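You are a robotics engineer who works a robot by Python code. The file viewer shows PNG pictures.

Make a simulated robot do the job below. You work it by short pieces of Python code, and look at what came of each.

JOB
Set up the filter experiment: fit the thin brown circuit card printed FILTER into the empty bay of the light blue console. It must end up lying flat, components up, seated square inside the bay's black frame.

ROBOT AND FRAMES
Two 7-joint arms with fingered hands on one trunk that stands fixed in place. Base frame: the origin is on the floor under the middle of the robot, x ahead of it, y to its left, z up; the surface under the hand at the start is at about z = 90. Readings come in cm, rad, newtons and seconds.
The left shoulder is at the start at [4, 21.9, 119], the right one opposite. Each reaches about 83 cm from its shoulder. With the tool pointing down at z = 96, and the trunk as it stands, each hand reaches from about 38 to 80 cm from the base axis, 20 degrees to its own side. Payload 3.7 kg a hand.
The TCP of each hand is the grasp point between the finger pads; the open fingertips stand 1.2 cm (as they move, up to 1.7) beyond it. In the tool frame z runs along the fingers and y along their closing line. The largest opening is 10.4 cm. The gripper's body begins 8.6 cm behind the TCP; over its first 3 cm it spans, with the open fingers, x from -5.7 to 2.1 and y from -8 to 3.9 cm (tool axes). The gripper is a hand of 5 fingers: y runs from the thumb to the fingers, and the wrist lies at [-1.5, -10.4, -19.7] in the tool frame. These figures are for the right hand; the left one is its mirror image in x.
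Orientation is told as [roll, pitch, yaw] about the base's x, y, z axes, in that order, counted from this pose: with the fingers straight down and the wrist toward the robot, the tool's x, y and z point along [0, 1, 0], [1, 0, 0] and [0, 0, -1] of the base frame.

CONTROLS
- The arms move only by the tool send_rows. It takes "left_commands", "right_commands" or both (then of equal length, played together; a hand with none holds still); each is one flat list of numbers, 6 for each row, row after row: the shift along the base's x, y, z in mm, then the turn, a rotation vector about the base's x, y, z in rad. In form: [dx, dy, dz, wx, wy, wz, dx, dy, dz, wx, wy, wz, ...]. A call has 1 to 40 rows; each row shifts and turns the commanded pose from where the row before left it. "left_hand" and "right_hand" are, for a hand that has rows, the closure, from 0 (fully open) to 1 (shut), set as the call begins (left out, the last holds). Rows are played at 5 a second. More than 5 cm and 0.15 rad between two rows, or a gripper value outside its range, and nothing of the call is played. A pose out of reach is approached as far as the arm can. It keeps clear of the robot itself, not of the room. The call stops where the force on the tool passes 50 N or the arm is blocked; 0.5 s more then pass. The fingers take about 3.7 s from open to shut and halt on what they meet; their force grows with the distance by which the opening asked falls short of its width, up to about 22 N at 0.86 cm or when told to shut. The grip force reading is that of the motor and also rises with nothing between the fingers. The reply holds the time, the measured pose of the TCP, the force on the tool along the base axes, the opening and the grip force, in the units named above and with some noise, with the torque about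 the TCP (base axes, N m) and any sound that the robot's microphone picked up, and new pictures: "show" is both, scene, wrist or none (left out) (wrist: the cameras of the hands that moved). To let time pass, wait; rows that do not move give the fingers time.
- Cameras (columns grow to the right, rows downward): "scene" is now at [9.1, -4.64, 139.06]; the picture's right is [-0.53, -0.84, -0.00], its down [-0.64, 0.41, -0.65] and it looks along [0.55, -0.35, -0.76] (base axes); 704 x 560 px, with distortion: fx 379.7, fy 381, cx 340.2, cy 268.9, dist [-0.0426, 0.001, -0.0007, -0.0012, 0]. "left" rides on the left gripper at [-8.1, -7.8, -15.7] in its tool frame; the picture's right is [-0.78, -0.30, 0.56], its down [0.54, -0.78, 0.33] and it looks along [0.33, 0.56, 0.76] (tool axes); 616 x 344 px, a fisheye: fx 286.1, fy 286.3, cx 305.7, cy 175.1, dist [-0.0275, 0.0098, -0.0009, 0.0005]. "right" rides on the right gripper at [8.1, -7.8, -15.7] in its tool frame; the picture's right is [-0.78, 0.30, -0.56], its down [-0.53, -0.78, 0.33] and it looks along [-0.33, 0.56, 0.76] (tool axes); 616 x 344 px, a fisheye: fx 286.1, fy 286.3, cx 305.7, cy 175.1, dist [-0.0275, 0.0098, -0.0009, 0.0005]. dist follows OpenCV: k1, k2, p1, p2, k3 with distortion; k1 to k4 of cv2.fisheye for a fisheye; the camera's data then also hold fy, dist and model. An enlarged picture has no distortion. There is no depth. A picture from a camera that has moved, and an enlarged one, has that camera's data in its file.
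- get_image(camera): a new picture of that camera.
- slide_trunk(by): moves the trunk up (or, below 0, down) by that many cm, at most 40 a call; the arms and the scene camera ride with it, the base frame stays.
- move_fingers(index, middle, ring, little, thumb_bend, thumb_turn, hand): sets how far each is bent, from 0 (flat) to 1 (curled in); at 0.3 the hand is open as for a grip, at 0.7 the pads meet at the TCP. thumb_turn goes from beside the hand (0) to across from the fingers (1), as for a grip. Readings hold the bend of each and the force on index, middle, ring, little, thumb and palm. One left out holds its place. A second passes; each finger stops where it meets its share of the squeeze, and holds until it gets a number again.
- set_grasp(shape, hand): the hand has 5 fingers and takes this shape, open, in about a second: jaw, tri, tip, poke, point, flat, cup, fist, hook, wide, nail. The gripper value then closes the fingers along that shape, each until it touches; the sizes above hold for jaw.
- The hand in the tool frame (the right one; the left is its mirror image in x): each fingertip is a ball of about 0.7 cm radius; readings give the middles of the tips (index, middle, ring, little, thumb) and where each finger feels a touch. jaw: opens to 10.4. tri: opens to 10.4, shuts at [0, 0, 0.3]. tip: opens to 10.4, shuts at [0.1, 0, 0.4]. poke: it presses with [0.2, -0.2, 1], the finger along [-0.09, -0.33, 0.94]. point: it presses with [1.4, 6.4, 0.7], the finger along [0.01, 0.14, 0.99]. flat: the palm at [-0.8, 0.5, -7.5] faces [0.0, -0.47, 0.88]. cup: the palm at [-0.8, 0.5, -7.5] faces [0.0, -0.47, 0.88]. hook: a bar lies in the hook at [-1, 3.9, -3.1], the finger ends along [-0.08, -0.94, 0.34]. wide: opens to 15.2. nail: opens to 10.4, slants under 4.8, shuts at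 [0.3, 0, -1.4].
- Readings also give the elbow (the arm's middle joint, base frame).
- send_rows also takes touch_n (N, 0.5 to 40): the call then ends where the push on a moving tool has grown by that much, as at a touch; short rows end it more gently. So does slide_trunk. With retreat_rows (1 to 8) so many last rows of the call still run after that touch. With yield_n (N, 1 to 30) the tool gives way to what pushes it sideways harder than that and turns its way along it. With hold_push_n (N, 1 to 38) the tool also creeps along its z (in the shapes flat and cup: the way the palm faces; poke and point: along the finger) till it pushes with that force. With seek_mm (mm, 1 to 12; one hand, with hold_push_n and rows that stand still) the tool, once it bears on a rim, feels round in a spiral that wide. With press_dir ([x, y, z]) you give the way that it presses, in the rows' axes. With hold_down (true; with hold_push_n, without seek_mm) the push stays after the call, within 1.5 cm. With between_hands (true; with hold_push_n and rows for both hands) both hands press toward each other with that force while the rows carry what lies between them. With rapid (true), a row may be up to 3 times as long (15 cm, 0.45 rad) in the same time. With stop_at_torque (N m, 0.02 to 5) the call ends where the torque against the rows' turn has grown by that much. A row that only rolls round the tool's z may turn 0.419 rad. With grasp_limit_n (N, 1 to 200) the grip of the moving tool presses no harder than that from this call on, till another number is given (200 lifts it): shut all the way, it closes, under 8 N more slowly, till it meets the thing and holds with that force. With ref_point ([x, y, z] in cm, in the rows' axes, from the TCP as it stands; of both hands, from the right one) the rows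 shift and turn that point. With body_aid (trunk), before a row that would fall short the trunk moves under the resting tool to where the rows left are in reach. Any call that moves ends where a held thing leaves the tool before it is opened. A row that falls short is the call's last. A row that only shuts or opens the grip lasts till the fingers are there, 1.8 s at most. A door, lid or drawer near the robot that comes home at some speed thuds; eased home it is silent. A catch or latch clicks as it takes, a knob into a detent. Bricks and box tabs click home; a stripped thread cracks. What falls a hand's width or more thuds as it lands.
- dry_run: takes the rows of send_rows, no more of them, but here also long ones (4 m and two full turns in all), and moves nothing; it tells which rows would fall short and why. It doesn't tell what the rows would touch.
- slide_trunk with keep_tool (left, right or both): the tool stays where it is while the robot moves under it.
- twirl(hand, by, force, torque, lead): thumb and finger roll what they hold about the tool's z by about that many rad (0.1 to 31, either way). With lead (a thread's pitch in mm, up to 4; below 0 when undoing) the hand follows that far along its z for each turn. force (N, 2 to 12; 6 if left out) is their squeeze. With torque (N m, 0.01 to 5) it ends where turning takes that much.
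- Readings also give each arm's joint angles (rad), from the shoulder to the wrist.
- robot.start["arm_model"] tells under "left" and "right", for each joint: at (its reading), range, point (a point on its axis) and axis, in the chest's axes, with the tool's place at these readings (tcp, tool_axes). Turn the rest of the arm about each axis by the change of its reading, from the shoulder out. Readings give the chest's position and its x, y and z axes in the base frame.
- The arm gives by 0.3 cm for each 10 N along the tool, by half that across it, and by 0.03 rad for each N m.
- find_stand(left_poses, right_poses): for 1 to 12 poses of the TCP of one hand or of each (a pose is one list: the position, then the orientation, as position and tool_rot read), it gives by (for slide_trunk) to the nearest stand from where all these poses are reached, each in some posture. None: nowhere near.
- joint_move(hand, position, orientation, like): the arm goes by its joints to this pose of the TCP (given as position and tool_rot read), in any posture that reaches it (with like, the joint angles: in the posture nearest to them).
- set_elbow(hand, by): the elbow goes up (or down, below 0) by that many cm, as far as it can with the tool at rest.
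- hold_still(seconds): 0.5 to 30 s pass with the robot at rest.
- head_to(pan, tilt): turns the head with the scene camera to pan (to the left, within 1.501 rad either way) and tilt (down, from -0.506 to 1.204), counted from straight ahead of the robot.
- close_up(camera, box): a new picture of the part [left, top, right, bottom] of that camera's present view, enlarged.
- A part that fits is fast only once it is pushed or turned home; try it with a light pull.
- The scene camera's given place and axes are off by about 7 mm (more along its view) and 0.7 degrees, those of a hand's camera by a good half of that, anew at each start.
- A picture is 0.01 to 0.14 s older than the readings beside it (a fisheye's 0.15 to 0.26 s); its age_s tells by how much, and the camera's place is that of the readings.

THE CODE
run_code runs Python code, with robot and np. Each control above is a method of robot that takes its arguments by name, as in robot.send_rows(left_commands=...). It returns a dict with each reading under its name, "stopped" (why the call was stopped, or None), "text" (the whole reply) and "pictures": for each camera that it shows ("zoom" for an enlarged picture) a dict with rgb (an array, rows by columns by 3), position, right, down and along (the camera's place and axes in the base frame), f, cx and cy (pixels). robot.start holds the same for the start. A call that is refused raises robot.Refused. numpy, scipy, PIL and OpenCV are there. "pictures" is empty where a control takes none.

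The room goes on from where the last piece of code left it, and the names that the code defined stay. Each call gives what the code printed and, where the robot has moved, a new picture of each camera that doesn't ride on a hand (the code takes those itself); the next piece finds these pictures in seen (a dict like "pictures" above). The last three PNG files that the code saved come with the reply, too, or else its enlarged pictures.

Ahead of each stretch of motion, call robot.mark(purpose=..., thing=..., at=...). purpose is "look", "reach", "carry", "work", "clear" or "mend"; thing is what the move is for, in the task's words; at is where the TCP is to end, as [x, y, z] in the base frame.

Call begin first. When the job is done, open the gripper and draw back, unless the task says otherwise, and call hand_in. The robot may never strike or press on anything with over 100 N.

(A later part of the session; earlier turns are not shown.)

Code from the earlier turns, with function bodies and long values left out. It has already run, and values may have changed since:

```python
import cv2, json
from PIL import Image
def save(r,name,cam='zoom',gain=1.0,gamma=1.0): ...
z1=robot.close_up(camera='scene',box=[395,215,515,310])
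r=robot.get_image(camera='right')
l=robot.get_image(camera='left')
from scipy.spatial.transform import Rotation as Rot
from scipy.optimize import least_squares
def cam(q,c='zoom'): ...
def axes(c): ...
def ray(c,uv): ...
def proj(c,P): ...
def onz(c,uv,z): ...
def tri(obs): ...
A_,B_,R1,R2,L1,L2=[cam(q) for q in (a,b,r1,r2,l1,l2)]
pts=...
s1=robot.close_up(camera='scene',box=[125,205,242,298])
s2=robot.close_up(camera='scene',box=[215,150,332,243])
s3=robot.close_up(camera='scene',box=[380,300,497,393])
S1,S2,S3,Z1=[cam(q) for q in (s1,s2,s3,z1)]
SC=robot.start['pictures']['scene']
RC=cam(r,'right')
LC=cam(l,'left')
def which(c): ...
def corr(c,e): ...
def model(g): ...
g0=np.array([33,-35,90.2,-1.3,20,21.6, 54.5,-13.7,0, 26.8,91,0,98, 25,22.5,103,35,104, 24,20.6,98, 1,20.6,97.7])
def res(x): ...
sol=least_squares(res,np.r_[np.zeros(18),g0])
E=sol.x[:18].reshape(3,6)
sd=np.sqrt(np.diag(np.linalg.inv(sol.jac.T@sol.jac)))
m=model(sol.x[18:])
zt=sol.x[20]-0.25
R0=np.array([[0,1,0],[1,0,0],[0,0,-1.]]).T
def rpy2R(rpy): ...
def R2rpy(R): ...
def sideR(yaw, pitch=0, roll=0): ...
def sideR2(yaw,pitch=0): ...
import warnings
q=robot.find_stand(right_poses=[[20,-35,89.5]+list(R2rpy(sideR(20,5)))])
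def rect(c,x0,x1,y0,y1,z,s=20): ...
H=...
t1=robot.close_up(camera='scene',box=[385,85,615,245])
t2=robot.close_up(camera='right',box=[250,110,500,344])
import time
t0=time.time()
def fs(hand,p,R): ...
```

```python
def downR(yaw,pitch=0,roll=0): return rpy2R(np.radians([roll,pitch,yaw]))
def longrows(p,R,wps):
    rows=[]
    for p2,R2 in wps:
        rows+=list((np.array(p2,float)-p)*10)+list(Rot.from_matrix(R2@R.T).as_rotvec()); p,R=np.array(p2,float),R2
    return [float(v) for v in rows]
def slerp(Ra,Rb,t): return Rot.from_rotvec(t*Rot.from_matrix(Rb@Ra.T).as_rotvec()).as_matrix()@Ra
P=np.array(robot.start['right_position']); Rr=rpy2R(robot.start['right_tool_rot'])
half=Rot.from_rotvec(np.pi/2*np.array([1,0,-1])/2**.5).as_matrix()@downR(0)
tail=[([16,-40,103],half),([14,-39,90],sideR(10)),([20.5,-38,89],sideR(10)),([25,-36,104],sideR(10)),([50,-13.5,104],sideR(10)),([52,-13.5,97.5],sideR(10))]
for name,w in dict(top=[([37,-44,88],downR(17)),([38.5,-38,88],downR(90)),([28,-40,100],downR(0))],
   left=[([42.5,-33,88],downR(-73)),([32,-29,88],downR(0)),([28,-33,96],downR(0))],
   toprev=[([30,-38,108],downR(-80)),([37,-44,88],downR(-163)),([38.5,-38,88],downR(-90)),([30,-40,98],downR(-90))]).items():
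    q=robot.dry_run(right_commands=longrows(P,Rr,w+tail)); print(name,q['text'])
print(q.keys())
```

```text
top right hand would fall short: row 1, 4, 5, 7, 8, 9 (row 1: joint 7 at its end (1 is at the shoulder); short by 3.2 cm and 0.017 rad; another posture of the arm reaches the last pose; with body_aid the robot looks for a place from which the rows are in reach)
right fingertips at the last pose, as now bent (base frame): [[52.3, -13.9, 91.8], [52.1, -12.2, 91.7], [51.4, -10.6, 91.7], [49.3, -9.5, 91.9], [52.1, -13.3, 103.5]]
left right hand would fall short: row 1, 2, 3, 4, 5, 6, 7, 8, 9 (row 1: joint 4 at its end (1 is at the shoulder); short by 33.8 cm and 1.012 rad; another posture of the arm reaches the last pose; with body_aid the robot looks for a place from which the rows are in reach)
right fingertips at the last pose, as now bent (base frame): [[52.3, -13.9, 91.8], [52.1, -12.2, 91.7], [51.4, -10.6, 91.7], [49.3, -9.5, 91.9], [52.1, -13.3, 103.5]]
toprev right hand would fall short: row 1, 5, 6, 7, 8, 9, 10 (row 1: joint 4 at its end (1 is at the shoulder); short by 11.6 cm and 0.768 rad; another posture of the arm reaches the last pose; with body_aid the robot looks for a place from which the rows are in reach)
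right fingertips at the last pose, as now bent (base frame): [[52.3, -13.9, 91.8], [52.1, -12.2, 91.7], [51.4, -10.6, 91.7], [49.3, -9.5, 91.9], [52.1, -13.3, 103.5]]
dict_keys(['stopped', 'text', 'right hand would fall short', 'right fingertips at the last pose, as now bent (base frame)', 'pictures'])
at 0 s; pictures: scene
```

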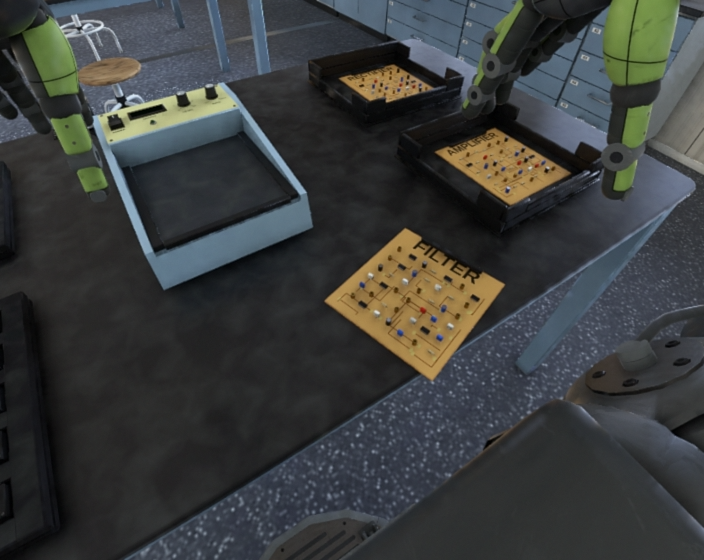

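```python
AM=robot.start['arm_model']; CP=np.array(robot.start['chest position']); CA=np.array(robot.start['chest axes']).T
def rod(a,t):
    K=np.array([[0,-a[2],a[1]],[a[2],0,-a[0]],[-a[1],a[0],0]]); return np.eye(3)+np.sin(t)*K+(1-np.cos(t))*K@K
AMn={h:dict(at=np.array(m['at']),pt=np.array(m['point']),ax=np.array(m['axis'])/np.linalg.norm(m['axis'],axis=1)[:,None],rg=np.array(m['range']),tcp=np.array(m['tcp']),R=np.array(m['tool_axes']).T) for h,m in AM.items()}
def fk(h,q,dz=0):
    m=AMn[h]; R=np.eye(3); t=np.zeros(3); ps=[];as_=[]
    for i in range(7):
        ps.append(R@m['pt'][i]+t); as_.append(R@m['ax'][i])
        Ri=rod(m['ax'][i],q[i]-m['at'][i]); t=t+R@(m['pt'][i]-Ri@m['pt'][i]); R=R@Ri
    o=CP+[0,0,dz]
    return CA@(R@m['tcp']+t)+o, CA@R@m['R'], np.array(ps)@CA.T+o, np.array(as_)@CA.T
def ik(h,p,R,q,dz=0,n=60):
    q=np.array(q,float); rg=AMn[h]['rg']
    for _ in range(n):
        pp,RR,ps,ax=fk(h,q,dz); e=np.r_[(p-pp)/30,Rot.from_matrix(R@RR.T).as_rotvec()]
        if np.linalg.norm(e)<2e-3: return q,True
        J=np.r_[np.cross(ax,pp-ps).T/30,ax.T]; dq=J.T@np.linalg.solve(J@J.T+1e-3*np.eye(6),e)
        q=np.clip(q+dq*min(1,0.5/np.abs(dq).max()),rg[:,0],rg[:,1])
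    return q,False
rng=np.random.default_rng(0)
def sols(h,p,R,dz=0,N=60,show=True):
    rg=AMn[h]['rg']; out=[]
    for _ in range(N):
        q,ok=ik(h,np.array(p,float),R,rng.uniform(rg[:,0],rg[:,1]),dz)
        if ok and all(np.abs(q-o).max()>0.35 for o in out): out.append(q)
    out.sort(key=lambda q:(q[5]>0,fk(h,q,dz)[2][3][2]))
    if show:
        for q in out: print('   ',q,'elbow',fk(h,q,dz)[2][3].round(0))
    return out
for n,p_,R_ in [('drag17',[37,-44,88],downR(17)),('drag90',[38.5,-38,88],downR(90)),('drag-73',[42.5,-33,88],downR(-73)),('drag0',[32,-29,88],downR(0)),('drag-163',[37,-44,88],downR(-163)),('drag-90',[38.5,-38,88],downR(-90)),('pinch',[20.5,-38,89],sideR(10)),('prepinch',[16,-39,89],sideR(10)),('place',[52,-13.5,97.5],sideR(10))]:
    print(n); sols('right',p_,R_)
```

```text
drag17
    [ 0.14  0.33  0.76  1.97  0.73 -1.85 -0.71] elbow [ 10. -33.  90.]
    [-0.57  1.1   0.53  1.97  1.28 -1.   -0.19] elbow [ -2. -51. 106.]
    [-1.05  1.32  0.77  1.97  1.4  -0.71 -0.1 ] elbow [ -1. -53. 114.]
    [-0.28  2.01 -0.53  1.97  2.86 -0.03 -1.15] elbow [  9. -51. 131.]
    [-0.3   2.03 -0.53  1.97 -2.86 -0.03 -1.69] elbow [ 10. -51. 131.]
    [-0.45  2.15 -0.51  1.97 -1.71 -0.17 -2.75] elbow [ 13. -49. 133.]
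    [ 2.19  0.41  2.44  1.97 -1.32 -0.91 -2.68] elbow [ 28. -36. 134.]
    [ 0.16  0.31  0.77  1.97 -2.44  1.87  2.41] elbow [ 10. -33.  90.]
    [ 1.22 -0.13  1.66  1.97  2.51  1.92  1.1 ] elbow [ 34. -20. 108.]
    [-0.69  1.18  0.56  1.97 -1.82  0.9   2.98] elbow [ -2. -52. 109.]
    [-0.14  1.93 -0.59  1.97 -1.35  0.13  3.  ] elbow [  7. -52. 129.]
    [-0.32  2.04 -0.53  1.97  0.61  0.04  1.12] elbow [ 10. -51. 131.]
    [-0.34  2.06 -0.52  1.97  1.    0.06  0.76] elbow [ 10. -50. 132.]
    [-0.51  2.22 -0.52  1.97  1.51  0.24  0.35] elbow [ 14. -48. 134.]
drag90
    [ 0.29  0.97 -0.08  1.57  1.64 -1.72 -1.4 ] elbow [ 11. -48. 102.]
    [ 1.17  1.36 -1.45  1.57  2.16 -1.22 -1.57] elbow [ 12. -53. 116.]
    [-1.15  1.88  0.66  1.57  2.46 -1.05 -1.74] elbow [ 14. -52. 122.]
    [ 2.04  1.24 -2.57  1.57  2.5  -1.03 -1.77] elbow [ 15. -52. 123.]
    [-0.96  2.02  0.3   1.57  2.71 -0.96 -1.91] elbow [ 17. -50. 126.]
    [-0.91  2.41 -0.16  1.57 -2.86 -0.92 -2.44] elbow [ 24. -44. 132.]
    [ 0.31  0.71  0.19  1.57 -1.78  2.01  1.72] elbow [ 13. -43.  97.]
    [ 0.32  1.06 -0.2   1.57 -1.42  1.63  1.73] elbow [ 11. -49. 104.]
    [ 0.89  1.34 -1.11  1.57 -1.06  1.28  1.61] elbow [ 12. -52. 114.]
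    [ 1.3   1.36 -1.61  1.57 -0.95  1.2   1.56] elbow [ 12. -53. 117.]
    [ 1.54 -0.09  1.9   1.57  1.65  1.88  0.08] elbow [ 36. -21. 117.]
    [-1.15  1.88  0.66  1.57 -0.68  1.05  1.4 ] elbow [ 14. -52. 122.]
    [ 2.04  1.24 -2.57  1.57 -0.64  1.03  1.37] elbow [ 15. -52. 123.]
    [-0.89  2.3  -0.06  1.57  0.08  0.9   0.85] elbow [ 22. -46. 131.]
    [2.04 0.31 2.57 1.57 0.97 1.22 0.25] elbow [ 31. -33. 131.]
    [-0.96  2.57 -0.31  1.57  0.56  1.    0.51] elbow [ 27. -40. 132.]
drag-73
    [ 0.38 -0.4   0.37  2.02 -1.   -1.64  0.53] elbow [ 17. -10.  92.]
    [ 1.57  0.96 -1.96  2.03  0.95 -1.7   2.42] elbow [ 24. -47. 118.]
    [ 1.94  0.78 -2.46  2.02  1.13 -1.42  2.58] elbow [ 26. -43. 126.]
    [-1.15  2.41  0.61  2.02  1.16 -1.37  2.61] elbow [ 27. -42. 127.]
    [ 0.36 -0.34  0.31  2.02  2.19  1.7  -2.57] elbow [ 16. -12.  91.]
    [ 1.31  0.99 -1.64  2.02 -2.29  1.83 -0.82] elbow [ 22. -47. 114.]
    [ 1.92  0.8  -2.43  2.02 -2.03  1.45 -0.57] elbow [ 26. -44. 125.]
    [-1.14  2.43  0.58  2.03 -1.97  1.35 -0.52] elbow [ 27. -42. 128.]
drag0
drag-163
    [ 0.89 -0.2   0.94  1.5  -1.51 -2.01  1.62] elbow [ 29. -17. 100.]
    [ 1.18 -0.32  1.38  1.5  -1.84 -1.68  1.66] elbow [ 33. -14. 108.]
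    [-1.05  2.54  0.1   1.5   2.34 -1.27  3.  ] elbow [ 28. -40. 130.]
    [ 1.4   1.09 -1.69  1.5  -1.55  1.93  0.13] elbow [ 20. -49. 116.]
    [ 1.62 -0.27  2.01  1.51  0.81  1.27 -1.25] elbow [ 35. -15. 120.]
    [ 1.82  0.99 -2.33  1.5  -1.31  1.68  0.09] elbow [ 22. -48. 122.]
    [-1.09  2.39  0.31  1.51 -1.    1.41 -0.03] elbow [ 26. -43. 128.]
    [ 1.95  0.02  2.57  1.5   0.15  1.06 -0.8 ] elbow [ 34. -24. 129.]
drag-90
    [ 0.29 -0.03  0.22  2.05 -0.82 -2.01  0.88] elbow [ 15. -21.  89.]
    [ 0.44 -0.4   0.53  2.05 -1.11 -1.65  0.63] elbow [ 18. -11.  93.]
    [ 1.11  1.12 -1.41  2.05  0.88 -1.95  2.45] elbow [ 18. -50. 112.]
    [ 1.47  1.11 -1.84  2.05  1.   -1.82  2.56] elbow [ 20. -50. 117.]
    [ 1.84  1.01 -2.32  2.05  1.14 -1.62  2.67] elbow [ 22. -48. 123.]
    [-1.15  2.23  0.62  2.05  1.21 -1.49  2.72] elbow [ 23. -46. 126.]
    [-0.95  2.57  0.22  2.05  1.39 -1.11  2.83] elbow [ 27. -39. 133.]
    [ 0.36 -0.24  0.38  2.05  2.15  1.82 -2.41] elbow [ 17. -15.  91.]
    [ 1.29  1.12 -1.63  2.05 -2.2   1.88 -0.64] elbow [ 19. -50. 115.]
    [ 2.02  0.89 -2.57  2.05 -1.92  1.46 -0.41] elbow [ 24. -46. 126.]
    [-1.07  2.32  0.48  2.05 -1.88  1.38 -0.39] elbow [ 24. -45. 128.]
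pinch
    [-0.05 -0.36  1.67  2.37  1.12 -2.01  1.82] elbow [  2. -13.  89.]
    [-1.15  0.07  0.81  2.37  1.51 -0.78  2.12] elbow [-24. -26. 105.]
    [ 1.38  0.71  2.55  2.37 -1.12 -2.01 -0.37] elbow [ 27. -44. 113.]
    [ 1.51  2.52 -2.54  2.37  2.86 -0.05  1.  ] elbow [-21. -41. 119.]
    [ 1.49  2.5  -2.54  2.37 -2.86 -0.05  0.45] elbow [-21. -42. 119.]
    [-1.15  1.98 -0.81  2.37 -1.34 -1.44 -0.57] elbow [ 15. -52. 122.]
    [ 2.32  1.25  2.1   2.37 -1.39 -1.29 -0.6 ] elbow [ 11. -53. 124.]
    [-0.64  1.87 -1.18  2.37 -1.4  -1.22 -0.61] elbow [  9. -53. 124.]
    [ 1.07  2.11 -2.47  2.37 -1.58 -0.53 -0.68] elbow [-10. -50. 125.]
    [-0.24  1.84 -1.51  2.37 -1.43 -1.1  -0.63] elbow [  6. -53. 125.]
    [ 0.14  1.85 -1.83  2.37 -1.46 -0.99 -0.65] elbow [  3. -53. 126.]
    [ 0.65  1.93 -2.22  2.37 -1.51 -0.8  -0.67] elbow [ -3. -52. 126.]
    [-0.05 -0.36  1.67  2.37 -2.02  2.01 -1.32] elbow [  2. -13.  89.]
    [-0.71 -0.24  1.13  2.37 -1.77  1.35 -1.11] elbow [-16. -16.  95.]
    [-1.15  0.07  0.81  2.37 -1.63  0.78 -1.02] elbow [-24. -26. 105.]
    [ 1.52  2.54 -2.54  2.37 -0.58  0.06 -1.84] elbow [-21. -41. 119.]
    [ 1.5   2.51 -2.54  2.37  0.06  0.05 -2.47] elbow [-21. -42. 119.]
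    [ 1.48  2.49 -2.54  2.37  0.6   0.06 -3.  ] elbow [-21. -42. 119.]
    [-0.43  1.85 -1.36  2.37  1.72  1.16  2.52] elbow [  7. -53. 125.]
    [ 0.07  1.85 -1.77  2.37  1.69  1.01  2.5 ] elbow [  3. -53. 126.]
    [ 0.78  1.97 -2.3   2.37  1.62  0.74  2.47] elbow [ -5. -52. 126.]
prepinch
    [-0.48 -0.34  1.49  2.31  1.41 -1.71  1.88] elbow [-10. -13.  92.]
    [-1.15 -0.08  0.94  2.31  1.68 -0.95  1.9 ] elbow [-24. -21. 105.]
    [ 1.29  0.88  2.56  2.31 -1.28 -2.01 -0.48] elbow [ 22. -47. 112.]
    [ 1.69  1.16  2.4   2.31 -1.43 -1.65 -0.56] elbow [ 16. -52. 119.]
    [ 1.37  2.57 -2.55  2.31 -2.86 -0.24  0.4 ] elbow [-22. -40. 123.]
    [ 2.97  1.32  1.4   2.31 -1.58 -1.21 -0.59] elbow [  5. -53. 125.]
    [ 0.04  1.83 -1.92  2.31 -1.6  -1.15 -0.59] elbow [  3. -53. 125.]
    [ 0.49  1.91 -2.27  2.31 -1.67 -0.99 -0.58] elbow [ -1. -52. 126.]
    [-0.17 -0.33  1.74  2.31 -1.86  2.01 -1.33] elbow [ -2. -14.  89.]
    [-1.15 -0.08  0.94  2.31 -1.46  0.95 -1.24] elbow [-24. -21. 105.]
    [1.29 0.88 2.56 2.31 1.86 2.01 2.66] elbow [ 22. -47. 112.]
    [-0.99  1.86 -1.07  2.31  1.64  1.44  2.56] elbow [ 11. -53. 122.]
    [ 1.32  2.51 -2.56  2.31  0.56  0.27 -3.  ] elbow [-21. -42. 123.]
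    [2.74 1.33 1.59 2.31 1.58 1.27 2.55] elbow [  6. -53. 124.]
    [ 0.06  1.83 -1.94  2.31  1.54  1.14  2.56] elbow [  3. -53. 125.]
    [ 1.07  2.23 -2.56  2.31  1.21  0.55  2.71] elbow [-13. -48. 126.]
place
    [ 0.22  0.13 -0.33  2.21  0.02 -1.46 -2.92] elbow [ 13. -25.  89.]
    [ 0.12 -0.4  -0.01  2.21 -0.16 -1.42  2.78] elbow [ 10. -10.  90.]
    [ 0.45  0.53 -0.68  2.21  0.16 -1.42 -2.42] elbow [ 18. -37.  94.]
    [ 0.82  0.76 -1.14  2.21  0.25 -1.34 -2.02] elbow [ 22. -43. 103.]
    [ 1.67  0.73 -2.11  2.21  0.31 -1.14 -1.35] elbow [ 29. -42. 120.]
    [ 1.03  0.81 -1.38  2.21 -2.86  1.29  1.29] elbow [ 24. -44. 107.]
    [ 1.39  0.81 -1.78  2.21 -2.84  1.22  1.55] elbow [ 27. -44. 114.]
    [ 1.99  0.48 -2.51  2.21 -2.86  1.03  2.21] elbow [ 31. -36. 129.]
at 0 s; pictures: none, as the robot has not moved
```

```python
def cardpt(C,a,u,v): # a: yaw of card's up direction (deg)
    a=np.radians(a); return np.array(C[:2])+v*np.array([np.cos(a),np.sin(a)])+u*np.array([np.sin(a),-np.cos(a)])
def clip(poly,x0):
    out=[]
    for p,q in zip(poly,poly[1:]+poly[:1]):
        if p[0]>=x0: out.append(p)
        if (p[0]-x0)*(q[0]-x0)<0: out.append(p+(q-p)*(x0-p[0])/(q[0]-p[0]))
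    return np.array(out)
def ratio(C0,a0,C1,a1,t_uv,f_uv,N=(4,4),W=1.2):
    out=[];C0=np.array(C0);C1=np.array(C1)
    for t in np.linspace(0,1,5):
        C=C0+(C1-C0)*t;a=a0+(a1-a0)*t;w=np.radians(a1-a0)
        V=clip([cardpt(C,a,*k) for k in[(-10,-11),(10,-11),(10,11),(-10,11)]],23.2)
        T=cardpt(C,a,*t_uv);F=cardpt(C,a,*f_uv)
        A=np.c_[np.ones(len(V)),V].T;b_=np.r_[sum(N)+W,N[0]*T+N[1]*F+W*C];act=np.ones(len(V),bool)
        for _ in range(3):
            n=np.zeros(len(V));n[act]=np.linalg.pinv(A[:,act])@b_
            if n.min()>=-1e-9:break
            act[n.argmin()]=False
        vel=(C1-C0)+w*np.c_[-(V-C)[:,1],(V-C)[:,0]];f=n[:,None]*vel/np.linalg.norm(vel,axis=1)[:,None]
        Ft=f.sum(0);M=np.cross(V-T,f).sum();L=np.linalg.norm(F-T);e=(F-T)/L;nn=np.array([-e[1],e[0]])
        f2=M/L;f1=Ft@nn-f2;s=np.linspace(0,1,21)
        out.append(np.maximum(np.hypot(f1,s*(Ft@e))/N[0],np.hypot(f2,(1-s)*(Ft@e))/N[1]).min())
    return np.array(out)
C0=[34,-34.7]
for C1,a1 in(([30,-37],0),([30,-38],-28),([30,-41],-28),([30,-41],-35)):
    print(C1,a1)
    for T,F in(((-8.8,-9.8),(-7,1.9)),((-8.8,-9.5),(-8,7.2)),((-8.8,-3.7),(-8,8.1)),((8,8.5),(-8.3,8.5)),((-8.8,-9.7),(3,-9.7))):
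        print('   ',T,F,ratio(C0,-73.3,C1,a1,T,F))
for c,uv in[(cam(t1),(338,497)),(cam(t1),(28,263))]: print('tray',onz(corr(c,E[0]),uv,88.5))
PL=np.array(robot.start['left_position']); RL=rpy2R(robot.start['left_tool_rot'])
print(robot.dry_run(left_commands=longrows(PL,RL,[([41,-28,100],downR(-73)),([41,-28,89],downR(-73)),([30.5,-32,89],downR(-28)),([33,-28,100],downR(-28))]))['text'])
for n,p_,R_ in [('d0',[41,-28,89],downR(-73)),('d1',[30.5,-32,89],downR(-28)),('pinch',[20.5,-27,89],sideR(-73)),('place',[52,-16,97.5],sideR(0))]:
    print(n); sols('left',p_,R_,N=40)
```

```text
[30, -37] 0
    (-8.8, -9.8) (-7, 1.9) [2.34 2.22 2.09 2.16 1.74]
    (-8.8, -9.5) (-8, 7.2) [1.65 1.59 1.52 1.53 1.32]
    (-8.8, -3.7) (-8, 8.1) [2.13 2.06 1.98 1.98 1.72]
    (8, 8.5) (-8.3, 8.5) [1.64 1.62 1.63 1.64 1.63]
    (-8.8, -9.7) (3, -9.7) [1.57 1.4  1.3  1.45 1.18]
[30, -38] -28
    (-8.8, -9.8) (-7, 1.9) [2.35 2.25 2.13 2.03 2.06]
    (-8.8, -9.5) (-8, 7.2) [1.71 1.66 1.6  1.55 1.53]
    (-8.8, -3.7) (-8, 8.1) [2.17 2.11 2.04 1.97 1.94]
    (8, 8.5) (-8.3, 8.5) [1.69 1.67 1.66 1.68 1.7 ]
    (-8.8, -9.7) (3, -9.7) [1.5  1.37 1.26 1.21 1.23]
[30, -41] -28
    (-8.8, -9.8) (-7, 1.9) [2.46 2.3  2.14 2.02 2.03]
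    (-8.8, -9.5) (-8, 7.2) [1.78 1.72 1.65 1.6  1.6 ]
    (-8.8, -3.7) (-8, 8.1) [2.26 2.19 2.11 2.03 2.01]
    (8, 8.5) (-8.3, 8.5) [1.74 1.71 1.68 1.67 1.69]
    (-8.8, -9.7) (3, -9.7) [1.47 1.35 1.24 1.19 1.21]
[30, -41] -35
    (-8.8, -9.8) (-7, 1.9) [2.45 2.24 2.06 1.95 1.92]
    (-8.8, -9.5) (-8, 7.2) [1.78 1.71 1.64 1.59 1.57]
    (-8.8, -3.7) (-8, 8.1) [2.26 2.18 2.09 2.02 1.98]
    (8, 8.5) (-8.3, 8.5) [1.74 1.69 1.65 1.64 1.64]
    (-8.8, -9.7) (3, -9.7) [1.46 1.31 1.25 1.17 1.17]
tray [ 36.13 -56.18  88.5 ]
tray [ 67.26 -55.29  88.5 ]
left hand would fall short: row 3, 4 (row 3: joint 2 at its end (1 is at the shoulder); short by 4.6 cm and 0.332 rad; no clear posture reaches the last pose from here; it does with the tool turned by [-0.122, -0.227, 0.0] rad about the base axes; with body_aid the robot looks for a place from which the rows are in reach)
left fingertips at the last pose, as now bent (base frame): [[37.7, -31.1, 99.9], [38.6, -29.7, 99.8], [39.5, -28.2, 100.2], [39.9, -26.8, 102.1], [27.6, -25.1, 100.0]]
d0
    [ 1.06 -0.32 -1.26  1.11  0.9  -1.09  0.03] elbow [ 30.  10. 105.]
    [ 1.37 -0.29 -1.68  1.11  1.29 -0.81  0.21] elbow [ 33.  11. 113.]
d1
pinch
    [-0.08 -0.13 -1.2   1.96 -0.02 -1.13  3.  ] elbow [ 2. 16. 88.]
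    [ 0.17 -0.05 -1.38  1.96  0.02 -1.13 -2.96] elbow [10. 18. 88.]
    [-0.57 -0.4  -0.91  1.96 -0.08 -1.1   2.35] elbow [-10.   8.  94.]
    [ 0.85 -0.09 -1.86  1.96  0.09 -1.09 -2.15] elbow [27. 17. 98.]
place
    [ 0.82 -0.33 -1.19  1.38 -0.22 -1.65 -1.96] elbow [26. 10. 99.]
    [ 0.78 -0.35 -1.15  1.38  2.86  1.63  1.14] elbow [25.  9. 99.]
    [ 1.43 -0.28 -1.8   1.38 -2.59  1.54  1.81] elbow [ 34.  11. 114.]
at 0 s; pictures: scene
```

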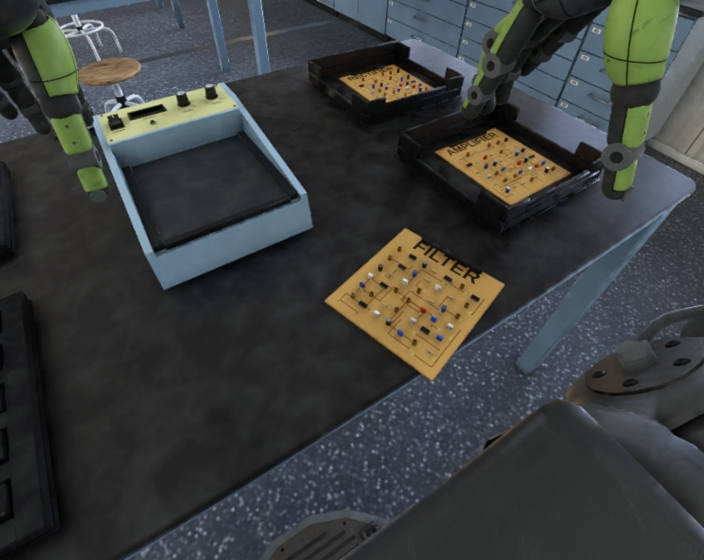

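```python
for C1,a1 in(([29.3,-20],0),([29.3,-24],0),([29.3,-27],0),([29.3,-30],0),([29.3,-28],-12),([29.5,-31],-20)):
    print(C1,a1)
    for T,F in(((5.9,8.3),(-5.9,8)),((3.5,8.5),(-8.3,8.5)),((8,8.5),(-3.8,8)),((8,8.5),(-8.3,8.5))):
        print('   ',T,F,ratio(C0,-73.3,C1,a1,T,F))
for y in (-27,-29,-31,-33,-35):
    print('R',y,[(yaw,fs('right',[20.5,y,89],sideR(yaw,0))) for yaw in (10,20,25,30,40)])
```

```text
[29.3, -20] 0
    (5.9, 8.3) (-5.9, 8) [2.04 1.47 1.41 1.42 1.43]
    (3.5, 8.5) (-8.3, 8.5) [1.93 1.55 1.52 1.51 1.41]
    (8, 8.5) (-3.8, 8) [2.03 1.34 1.29 1.3  1.38]
    (8, 8.5) (-8.3, 8.5) [1.62 1.25 1.22 1.23 1.22]
[29.3, -24] 0
    (5.9, 8.3) (-5.9, 8) [2.21 2.06 1.67 1.63 1.59]
    (3.5, 8.5) (-8.3, 8.5) [2.13 2.03 1.77 1.69 1.56]
    (8, 8.5) (-3.8, 8) [2.15 1.92 1.52 1.5  1.52]
    (8, 8.5) (-8.3, 8.5) [1.69 1.55 1.34 1.31 1.3 ]
[29.3, -27] 0
    (5.9, 8.3) (-5.9, 8) [2.27 2.12 1.94 1.83 1.75]
    (3.5, 8.5) (-8.3, 8.5) [2.23 2.12 1.99 1.87 1.72]
    (8, 8.5) (-3.8, 8) [2.14 1.96 1.8  1.72 1.71]
    (8, 8.5) (-8.3, 8.5) [1.69 1.58 1.46 1.41 1.37]
[29.3, -30] 0
    (5.9, 8.3) (-5.9, 8) [2.28 2.17 2.08 2.   1.92]
    (3.5, 8.5) (-8.3, 8.5) [2.3  2.21 2.12 2.04 1.89]
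    (8, 8.5) (-3.8, 8) [2.14 2.03 1.95 1.91 1.86]
    (8, 8.5) (-8.3, 8.5) [1.67 1.6  1.54 1.5  1.44]
[29.3, -28] -12
    (5.9, 8.3) (-5.9, 8) [2.28 2.17 2.   1.83 1.73]
    (3.5, 8.5) (-8.3, 8.5) [2.24 2.15 2.03 1.9  1.76]
    (8, 8.5) (-3.8, 8) [2.17 2.03 1.84 1.69 1.63]
    (8, 8.5) (-8.3, 8.5) [1.71 1.63 1.5  1.4  1.35]
[29.5, -31] -20
    (5.9, 8.3) (-5.9, 8) [2.33 2.24 2.16 2.07 1.97]
    (3.5, 8.5) (-8.3, 8.5) [2.33 2.26 2.18 2.1  2.02]
    (8, 8.5) (-3.8, 8) [2.17 2.07 1.99 1.91 1.86]
    (8, 8.5) (-8.3, 8.5) [1.71 1.66 1.6  1.54 1.47]
R -27 [(10, None), (20, -40.0), (25, 0.0), (30, 0.0), (40, 0.0)]
R -29 [(10, None), (20, 0.0), (25, 0.0), (30, 0.0), (40, 0.0)]
R -31 [(10, 0.0), (20, 0.0), (25, 0.0), (30, 0.0), (40, 0.0)]
R -33 [(10, 0.0), (20, 0.0), (25, 0.0), (30, 0.0), (40, 0.0)]
R -35 [(10, 0.0), (20, 0.0), (25, 0.0), (30, 0.0), (40, 0.0)]
at 0 s; pictures: scene
```

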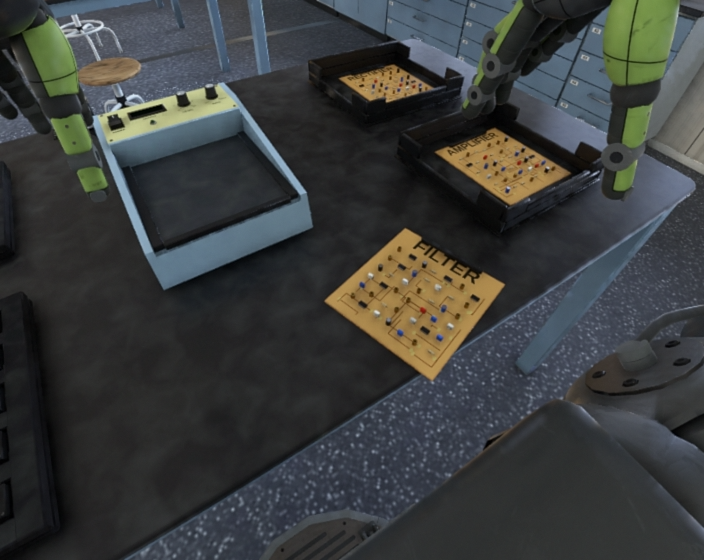

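```python
q0=np.array(robot.start['right_joint angles'])
def preview(qa,qb,h='right',dz=0):
    for t in np.linspace(0,1,9):
        p_,R_,ps,_=fk(h,qa+(qb-qa)*t,dz); print('  ',round(t,2),'tcp',p_.round(1),'z',R_[:,2],'y',R_[:,1],'wrist',ps[5].round(0),'elbow',ps[3].round(0))
hov=np.r_[cardpt([33.8,-34.3],-73.3,0,8.5),96]; print(hov)
for seed in ([-0.57,1.1,0.53,1.97,1.28,-1.0,-0.19],[-0.3,0.9,0.5,2.1,1.1,-1.3,-0.3],[-0.5,1.5,0.2,2.1,1.4,-0.6,-0.2]):
    qh,ok=ik('right',hov,downR(16.7),seed); print(qh,ok); preview(q0,qh)
qh,ok=ik('right',hov,downR(-163.3),[-1.09,2.39,0.31,1.51,-1.0,1.41,-0.03]); print(qh,ok); preview(q0,qh)
```

```text
[ 36.24 -42.44  96.  ]
[-0.61  1.15  0.76  2.1   1.36 -1.19 -0.06] True
   0.0 tcp [ 22.1 -28.5 125.1] z [ 0.  0. -1.] y [ 1. -0.  0.] wrist [ 12. -30. 145.] elbow [  0. -52. 129.]
   0.12 tcp [ 21.6 -18.1 127.1] z [-0.21  0.59 -0.78] y [ 0.98  0.12 -0.17] wrist [ 15. -32. 143.] elbow [  3. -53. 127.]
   0.25 tcp [ 21.5 -12.9 135.3] z [-0.36  0.92 -0.16] y [ 0.88  0.28 -0.39] wrist [ 19. -34. 141.] elbow [  4. -53. 124.]
   0.38 tcp [ 26.1 -15.5 144.6] z [-0.21  0.81  0.55] y [ 0.66  0.53 -0.53] wrist [ 22. -37. 138.] elbow [  5. -54. 121.]
   0.5 tcp [ 35.5 -24.4 148. ] z [0.26 0.34 0.91] y [ 0.41  0.81 -0.42] wrist [ 25. -39. 135.] elbow [  6. -54. 118.]
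   0.62 tcp [ 45.4 -35.3 141.4] z [ 0.73 -0.19  0.65] y [ 0.31  0.95 -0.07] wrist [ 27. -41. 130.] elbow [  5. -54. 115.]
   0.75 tcp [ 50.1 -43.2 126.2] z [ 0.88 -0.47 -0.04] y [0.46 0.84 0.27] wrist [ 28. -43. 126.] elbow [  3. -53. 113.]
   0.88 tcp [ 46.6 -45.4 108.8] z [ 0.58 -0.37 -0.73] y [0.76 0.56 0.32] wrist [ 28. -45. 121.] elbow [  1. -52. 110.]
   1.0 tcp [ 36.2 -42.5  96. ] z [ 0. -0. -1.] y [0.96 0.29 0.  ] wrist [ 27. -47. 116.] elbow [ -1. -51. 108.]
[-0.27  0.95  0.64  2.1   1.25 -1.46 -0.14] True
   0.0 tcp [ 22.1 -28.5 125.1] z [ 0.  0. -1.] y [ 1. -0.  0.] wrist [ 12. -30. 145.] elbow [  0. -52. 129.]
   0.12 tcp [ 21.8 -17.9 128.2] z [-0.17  0.62 -0.77] y [ 0.99  0.13 -0.11] wrist [ 15. -33. 143.] elbow [  3. -53. 126.]
   0.25 tcp [ 21.4 -13.5 137.7] z [-0.33  0.94 -0.12] y [ 0.92  0.29 -0.27] wrist [ 18. -35. 141.] elbow [  4. -54. 123.]
   0.38 tcp [ 25.3 -18.  148. ] z [-0.23  0.75  0.62] y [ 0.77  0.53 -0.36] wrist [ 21. -38. 139.] elbow [  6. -54. 119.]
   0.5 tcp [ 33.9 -29.2 151.4] z [0.17 0.19 0.97] y [ 0.58  0.78 -0.25] wrist [ 23. -40. 135.] elbow [  6. -53. 115.]
   0.62 tcp [ 43.5 -41.3 143.9] z [ 0.61 -0.38  0.69] y [0.49 0.87 0.05] wrist [ 25. -42. 131.] elbow [  6. -53. 112.]
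   0.75 tcp [ 48.5 -48.3 127.5] z [ 0.78 -0.62 -0.03] y [0.6  0.73 0.33] wrist [ 27. -44. 126.] elbow [  5. -52. 108.]
   0.88 tcp [ 45.8 -48.1 109.1] z [ 0.53 -0.43 -0.73] y [0.82 0.47 0.32] wrist [ 27. -46. 121.] elbow [  3. -50. 105.]
   1.0 tcp [ 36.2 -42.4  96. ] z [ 0. -0. -1.] y [0.96 0.29 0.  ] wrist [ 27. -47. 116.] elbow [  1. -49. 102.]
[-0.55  1.12  0.73  2.1   1.35 -1.23 -0.07] True
   0.0 tcp [ 22.1 -28.5 125.1] z [ 0.  0. -1.] y [ 1. -0.  0.] wrist [ 12. -30. 145.] elbow [  0. -52. 129.]
   0.12 tcp [ 21.6 -18.1 127.3] z [-0.2   0.59 -0.78] y [ 0.98  0.12 -0.16] wrist [ 15. -32. 143.] elbow [  3. -53. 127.]
   0.25 tcp [ 21.5 -13.  135.6] z [-0.36  0.92 -0.16] y [ 0.88  0.28 -0.38] wrist [ 19. -35. 141.] elbow [  4. -53. 124.]
   0.38 tcp [ 26.  -15.8 145.1] z [-0.21  0.8   0.56] y [ 0.68  0.53 -0.51] wrist [ 22. -37. 138.] elbow [  5. -54. 121.]
   0.5 tcp [ 35.3 -25.1 148.5] z [0.25 0.32 0.92] y [ 0.44  0.81 -0.4 ] wrist [ 25. -39. 135.] elbow [  6. -54. 118.]
   0.62 tcp [ 45.2 -36.1 141.8] z [ 0.72 -0.22  0.66] y [ 0.34  0.94 -0.06] wrist [ 27. -41. 130.] elbow [  5. -53. 115.]
   0.75 tcp [ 49.9 -43.9 126.4] z [ 0.87 -0.49 -0.04] y [0.48 0.83 0.28] wrist [ 28. -43. 126.] elbow [  4. -53. 112.]
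   0.88 tcp [ 46.6 -45.8 108.9] z [ 0.57 -0.38 -0.73] y [0.77 0.55 0.32] wrist [ 28. -45. 121.] elbow [  2. -52. 109.]
   1.0 tcp [ 36.2 -42.4  96. ] z [ 0. -0. -1.] y [ 0.96  0.29 -0.  ] wrist [ 27. -47. 116.] elbow [ -1. -51. 107.]
[-0.84  2.37  0.28  1.63 -0.97  1.55  0.01] True
   0.0 tcp [ 22.1 -28.5 125.1] z [ 0.  0. -1.] y [ 1. -0.  0.] wrist [ 12. -30. 145.] elbow [  0. -52. 129.]
   0.12 tcp [ 24.8 -28.1 123.9] z [-0.15  0.21 -0.97] y [ 0.94 -0.28 -0.2 ] wrist [ 17. -31. 145.] elbow [  1. -51. 131.]
   0.25 tcp [ 28.  -28.3 122. ] z [-0.2   0.39 -0.9 ] y [ 0.75 -0.53 -0.4 ] wrist [ 23. -32. 144.] elbow [  3. -50. 133.]
   0.38 tcp [ 31.2 -29.1 119.2] z [-0.18  0.52 -0.84] y [ 0.44 -0.72 -0.54] wrist [ 29. -33. 141.] elbow [  6. -49. 135.]
   0.5 tcp [ 34.1 -30.7 115.4] z [-0.1   0.57 -0.82] y [ 0.07 -0.81 -0.58] wrist [ 34. -34. 138.] elbow [  9. -49. 136.]
   0.62 tcp [ 36.3 -32.9 110.8] z [-0.01  0.54 -0.84] y [-0.3  -0.81 -0.51] wrist [ 38. -35. 133.] elbow [ 12. -47. 136.]
   0.75 tcp [ 37.4 -35.7 105.7] z [ 0.04  0.42 -0.91] y [-0.61 -0.71 -0.36] wrist [ 42. -36. 128.] elbow [ 16. -46. 136.]
   0.88 tcp [ 37.4 -39.  100.7] z [ 0.05  0.23 -0.97] y [-0.84 -0.52 -0.17] wrist [ 44. -37. 122.] elbow [ 19. -45. 135.]
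   1.0 tcp [ 36.2 -42.4  96. ] z [ 0.  0. -1.] y [-0.96 -0.29 -0.  ] wrist [ 46. -38. 116.] elbow [ 23. -44. 133.]
at 0 s; pictures: none, as the robot has not moved
```

```python
def jpath(qa,qb,n,h='right',dz=0):
    out=[]
    for t in np.linspace(0,1,n+1)[1:]:
        p_,R_=fk(h,qa+(qb-qa)*t,dz)[:2]; out.append((p_,Rot.from_matrix(R_).as_matrix()))
    return out
C0=np.array([33.8,-34.3]); a0=-73.3
def dragw(C1,a1,n,z=87.5,v=8.5): return [(np.r_[cardpt(C0+(np.array(C1)-C0)*t,a0+(a1-a0)*t,0,v),z],downR(a0+(a1-a0)*t-90)) for t in np.linspace(0,1,n+1)]
for C1,a1 in(([29.3,-29],0),([29.3,-32],-8)):
    dw=dragw(C1,a1,3)
    q_=qh
    for p_,R_ in dw: q_,ok=ik('right',p_,R_,q_); print(p_,q_,ok)
    up=(dw[-1][0]+[0,0,5],dw[-1][1]); qu,ok=ik('right',*up,q_)
    qp,ok=ik('right',np.array([15.5,-37,89.5]),sideR(20),[-0.6,1.87,-1.2,2.3,-1.4,-1.2,-0.6]); print(qu,qp,ok); preview(qu,qp)
    w=jpath(q0,qh,5)+dw+[up]+jpath(qu,qp,8)+[([20.5,-35,89],sideR(20)),([24,-35,96],sideR(20,-10)),([42,-32,103],sideR(20,-10)),([50,-17,104],sideR(20,-10)),([52,-17,97.5],sideR(20))]
    print(robot.dry_run(right_commands=longrows(P,Rr,w))['text'])
```

```text
[ 36.24 -42.44  87.5 ] [-1.09  2.39  0.32  1.56 -1.    1.38  0.03] True
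[ 37.89 -38.94  87.5 ] [-1.08  2.52  0.34  1.7  -1.18  1.32 -0.08] True
[ 38.54 -34.28  87.5 ] [-1.1   2.57  0.46  1.88 -1.44  1.32 -0.12] True
[ 37.8 -29.   87.5] [-1.15  2.57  0.61  2.08 -1.73  1.41 -0.16] False
[-1.02  2.54  0.63  2.13 -1.63  1.47 -0.23] [-0.69  1.86 -1.32  2.29 -1.67 -1.29 -0.6 ] True
   0.0 tcp [ 37.8 -29.   92.5] z [ 0.  0. -1.] y [ 0. -1. -0.] wrist [ 36. -19. 112.] elbow [ 28. -39. 131.]
   0.12 tcp [ 34.6 -30.9  87.2] z [-0.04  0.22 -0.97] y [-0.09 -0.97 -0.21] wrist [ 35. -25. 109.] elbow [ 26. -42. 131.]
   0.25 tcp [ 31.  -31.8  83.5] z [-0.02  0.44 -0.9 ] y [-0.2  -0.88 -0.42] wrist [ 32. -31. 106.] elbow [ 24. -44. 131.]
   0.38 tcp [ 27.6 -31.9  81.3] z [ 0.08  0.62 -0.78] y [-0.29 -0.73 -0.61] wrist [ 28. -36. 103.] elbow [ 21. -46. 130.]
   0.5 tcp [ 24.7 -31.7  80.7] z [ 0.24  0.74 -0.63] y [-0.34 -0.54 -0.77] wrist [ 22. -40. 101.] elbow [ 19. -48. 129.]
   0.62 tcp [ 22.4 -31.8  81.5] z [ 0.45  0.77 -0.46] y [-0.33 -0.33 -0.88] wrist [ 16. -43. 100.] elbow [ 16. -50. 128.]
   0.75 tcp [ 20.4 -32.6  83.4] z [ 0.65  0.7  -0.29] y [-0.25 -0.15 -0.96] wrist [  9. -44.  99.] elbow [ 14. -51. 127.]
   0.88 tcp [ 18.3 -34.4  86.1] z [ 0.82  0.55 -0.13] y [-0.13 -0.04 -0.99] wrist [  3. -44.  99.] elbow [ 11. -52. 126.]
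   1.0 tcp [ 15.5 -37.   89.5] z [ 0.94  0.34 -0.  ] y [-0.  0. -1.] wrist [ -4. -42. 100.] elbow [  9. -53. 124.]
every row is in reach
right fingertips at the last pose, as now bent (base frame): [[52.4, -17.3, 91.8], [51.9, -15.7, 91.7], [50.9, -14.2, 91.7], [48.6, -13.5, 91.9], [52.0, -16.8, 103.5]]
[ 36.24 -42.44  87.5 ] [-1.09  2.39  0.32  1.56 -1.    1.38  0.03] True
[ 37.59 -40.19  87.5 ] [-1.08  2.49  0.33  1.68 -1.17  1.32 -0.09] True
[ 38.18 -36.99  87.5 ] [-1.06  2.57  0.35  1.84 -1.37  1.26 -0.15] True
[ 37.72 -33.18  87.5 ] [-1.07  2.57  0.44  2.03 -1.65  1.29 -0.17] True
[-0.92  2.53  0.45  2.08 -1.56  1.36 -0.25] [-0.69  1.86 -1.32  2.29 -1.67 -1.29 -0.6 ] True
   0.0 tcp [ 37.7 -33.2  92.5] z [ 0.  0. -1.] y [-0.14 -0.99 -0.  ] wrist [ 38. -23. 112.] elbow [ 26. -39. 133.]
   0.12 tcp [ 34.7 -34.7  87.4] z [-0.    0.22 -0.98] y [-0.21 -0.95 -0.21] wrist [ 35. -29. 109.] elbow [ 25. -42. 133.]
   0.25 tcp [ 31.3 -35.1  83.7] z [ 0.05  0.43 -0.9 ] y [-0.29 -0.86 -0.42] wrist [ 32. -34. 106.] elbow [ 23. -44. 132.]
   0.38 tcp [ 28.  -34.8  81.5] z [ 0.16  0.6  -0.78] y [-0.34 -0.71 -0.61] wrist [ 27. -39. 104.] elbow [ 21. -46. 131.]
   0.5 tcp [ 25.1 -34.2  80.8] z [ 0.32  0.71 -0.63] y [-0.36 -0.53 -0.77] wrist [ 21. -42. 101.] elbow [ 18. -48. 130.]
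   0.62 tcp [ 22.6 -33.8  81.5] z [ 0.5   0.73 -0.46] y [-0.33 -0.34 -0.88] wrist [ 15. -44. 100.] elbow [ 16. -50. 129.]
   0.75 tcp [ 20.4 -34.   83.4] z [ 0.68  0.67 -0.29] y [-0.25 -0.16 -0.95] wrist [  9. -44.  99.] elbow [ 14. -51. 127.]
   0.88 tcp [ 18.2 -35.1  86.1] z [ 0.83  0.54 -0.14] y [-0.13 -0.05 -0.99] wrist [  2. -44.  99.] elbow [ 11. -52. 126.]
   1.0 tcp [ 15.5 -37.   89.5] z [ 0.94  0.34 -0.  ] y [-0.  0. -1.] wrist [ -4. -42. 100.] elbow [  9. -53. 124.]
every row is in reach
right fingertips at the last pose, as now bent (base frame): [[52.4, -17.3, 91.8], [51.9, -15.7, 91.7], [50.9, -14.2, 91.7], [48.6, -13.5, 91.9], [52.1, -16.8, 103.5]]
at 0 s; pictures: scene
```

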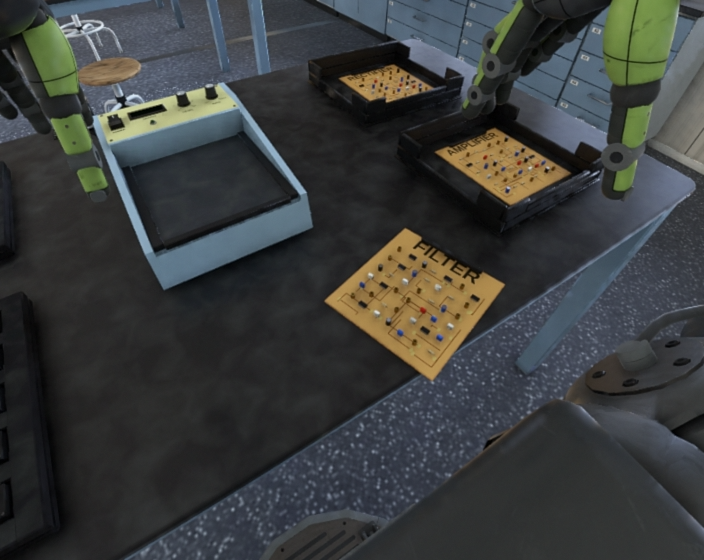

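```python
from scipy.interpolate import CubicSpline
from scipy.spatial.transform import RotationSpline
def pose(q,h='right'): return np.array(q[h+'_position']),rpy2R(q[h+'_tool_rot'])
def smooth(p,R,wps,dp=3.5,dr=0.13):
    ps=np.array([p]+[w[0] for w in wps],float); Rs=Rot.from_matrix([R]+[w[1] for w in wps])
    def cost(ps,Rs): return np.r_[0,np.cumsum(np.maximum(np.linalg.norm(np.diff(ps,axis=0),axis=1)/dp,(Rs[1:]*Rs[:-1].inv()).magnitude()/dr)+1e-9)]
    s=cost(ps,Rs); cs=CubicSpline(s,ps,bc_type='natural'); rs=RotationSpline(s,Rs)
    f=np.linspace(0,s[-1],400); L=cost(cs(f),rs(f))
    n=int(np.ceil(L[-1]+1.7)); w=np.ones(n)
    if n>=4: w[[0,-1]]=0.4; w[[1,-2]]=0.75
    t=np.interp(np.cumsum(w)/w.sum()*L[-1],L,f)
    return [(cs(x),rs(x).as_matrix()) for x in t]
def brief(q,h='right'):
    print('t',q['time'],'stopped',q['stopped'])
    for k in q:
        if k.startswith(h+'_') or 'sound' in k: print('  ',k,q[k])
    print('  other:',{k:q[k] for k in q if k not in robot.start and not k.startswith(h+'_')}, q.get('chest position'))
path=smooth(P,Rr,jpath(q0,qh,5)[:-1]+[(hov,downR(-163.3))]); rows=longrows(P,Rr,path)
d=robot.dry_run(right_commands=rows); print(len(path),d['text'])
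if d['text'].startswith('every'):
    robot.mark(purpose='reach',thing='FILTER circuit card',at=[36.2,-42.4,88.5])
    g=robot.set_grasp(shape='wide',hand='right')
    last=robot.send_rows(right_commands=rows,show='both'); brief(last); save(last,'w.png','right',gamma=0.7); H1=last
```

```text
26 every row is in reach
right fingertips at the last pose, as now bent (base frame): [[30.7, -44.5, 95.8], [30.1, -42.9, 95.7], [29.7, -41.3, 96.1], [29.4, -39.8, 98.0], [41.8, -40.6, 95.9]]
t 6.6 stopped None
   right_position [36.14, -42.39, 96.0]
   right_tool_rot [-0.001, 0.001, -2.846]
   right_force [-0.6, 0.3, -0.4]
   right_ft_torque [0.01, 0.02, -0.03]
   right_gripper_width 15.14
   right_grip_force 0.0
   right_shape wide
   right_bend [0.14, 0.16, 0.12, 0.0, 0.0, 1.0]
   right_finger forces [0.0, 0.1, 0.0, 0.1, 0.0, 0.0]
   right_fingertips [[0.61, 8.2, -1.49], [-1.12, 8.41, -1.31], [-2.77, 8.42, -1.67], [-4.64, 7.63, -3.64], [-0.01, -8.41, -1.59]]
   right_joint angles [-0.848, 2.346, 0.314, 1.642, -0.993, 1.573, 0.035]
   right_elbow [21.78, -44.09, 132.56]
  other: {"right joints allow a turn about the tool's z of": [6.109, -4.712]} [0.24, -0.33, 118.98]
at 7 s; pictures: scene, w.png
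```

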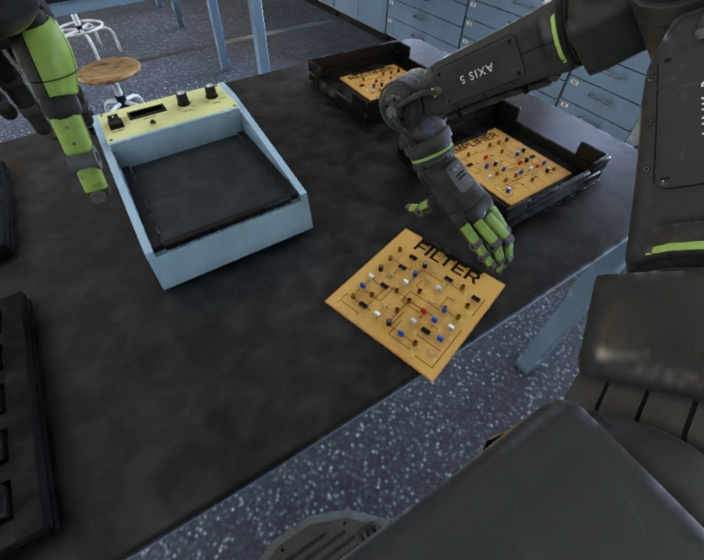

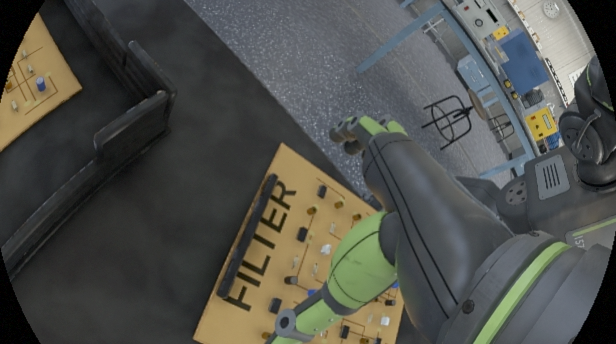

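```python
r3=robot.close_up(camera='right',box=[180,130,410,344]); save(r3,'r3.png',gamma=0.7)
s4=robot.close_up(camera='scene',box=[385,180,525,292]); save(s4,'s4.png',gamma=0.6)
print({k:v for k,v in cam(r3).items() if k!='rgb'}); print({k:v for k,v in cam(s4).items() if k!='rgb'})
```

```text
{'position': array([ 46.01, -47.94, 111.52]), 'right': array([-0.51,  0.66,  0.56]), 'down': array([ 0.59,  0.74, -0.33]), 'along': array([-0.63,  0.16, -0.76]), 'f': 619.1, 'cx': 340.9, 'cy': 131.9, 'age_s': 0.227}
{'position': array([  9.3 ,  -4.67, 139.04]), 'right': array([-0.53, -0.85, -0.  ]), 'down': array([-0.64,  0.41, -0.65]), 'along': array([ 0.55, -0.35, -0.76]), 'f': 1874.1, 'cx': -221.5, 'cy': 445.3, 'age_s': 0.038}
at 7 s; pictures: r3.png, s4.png
```

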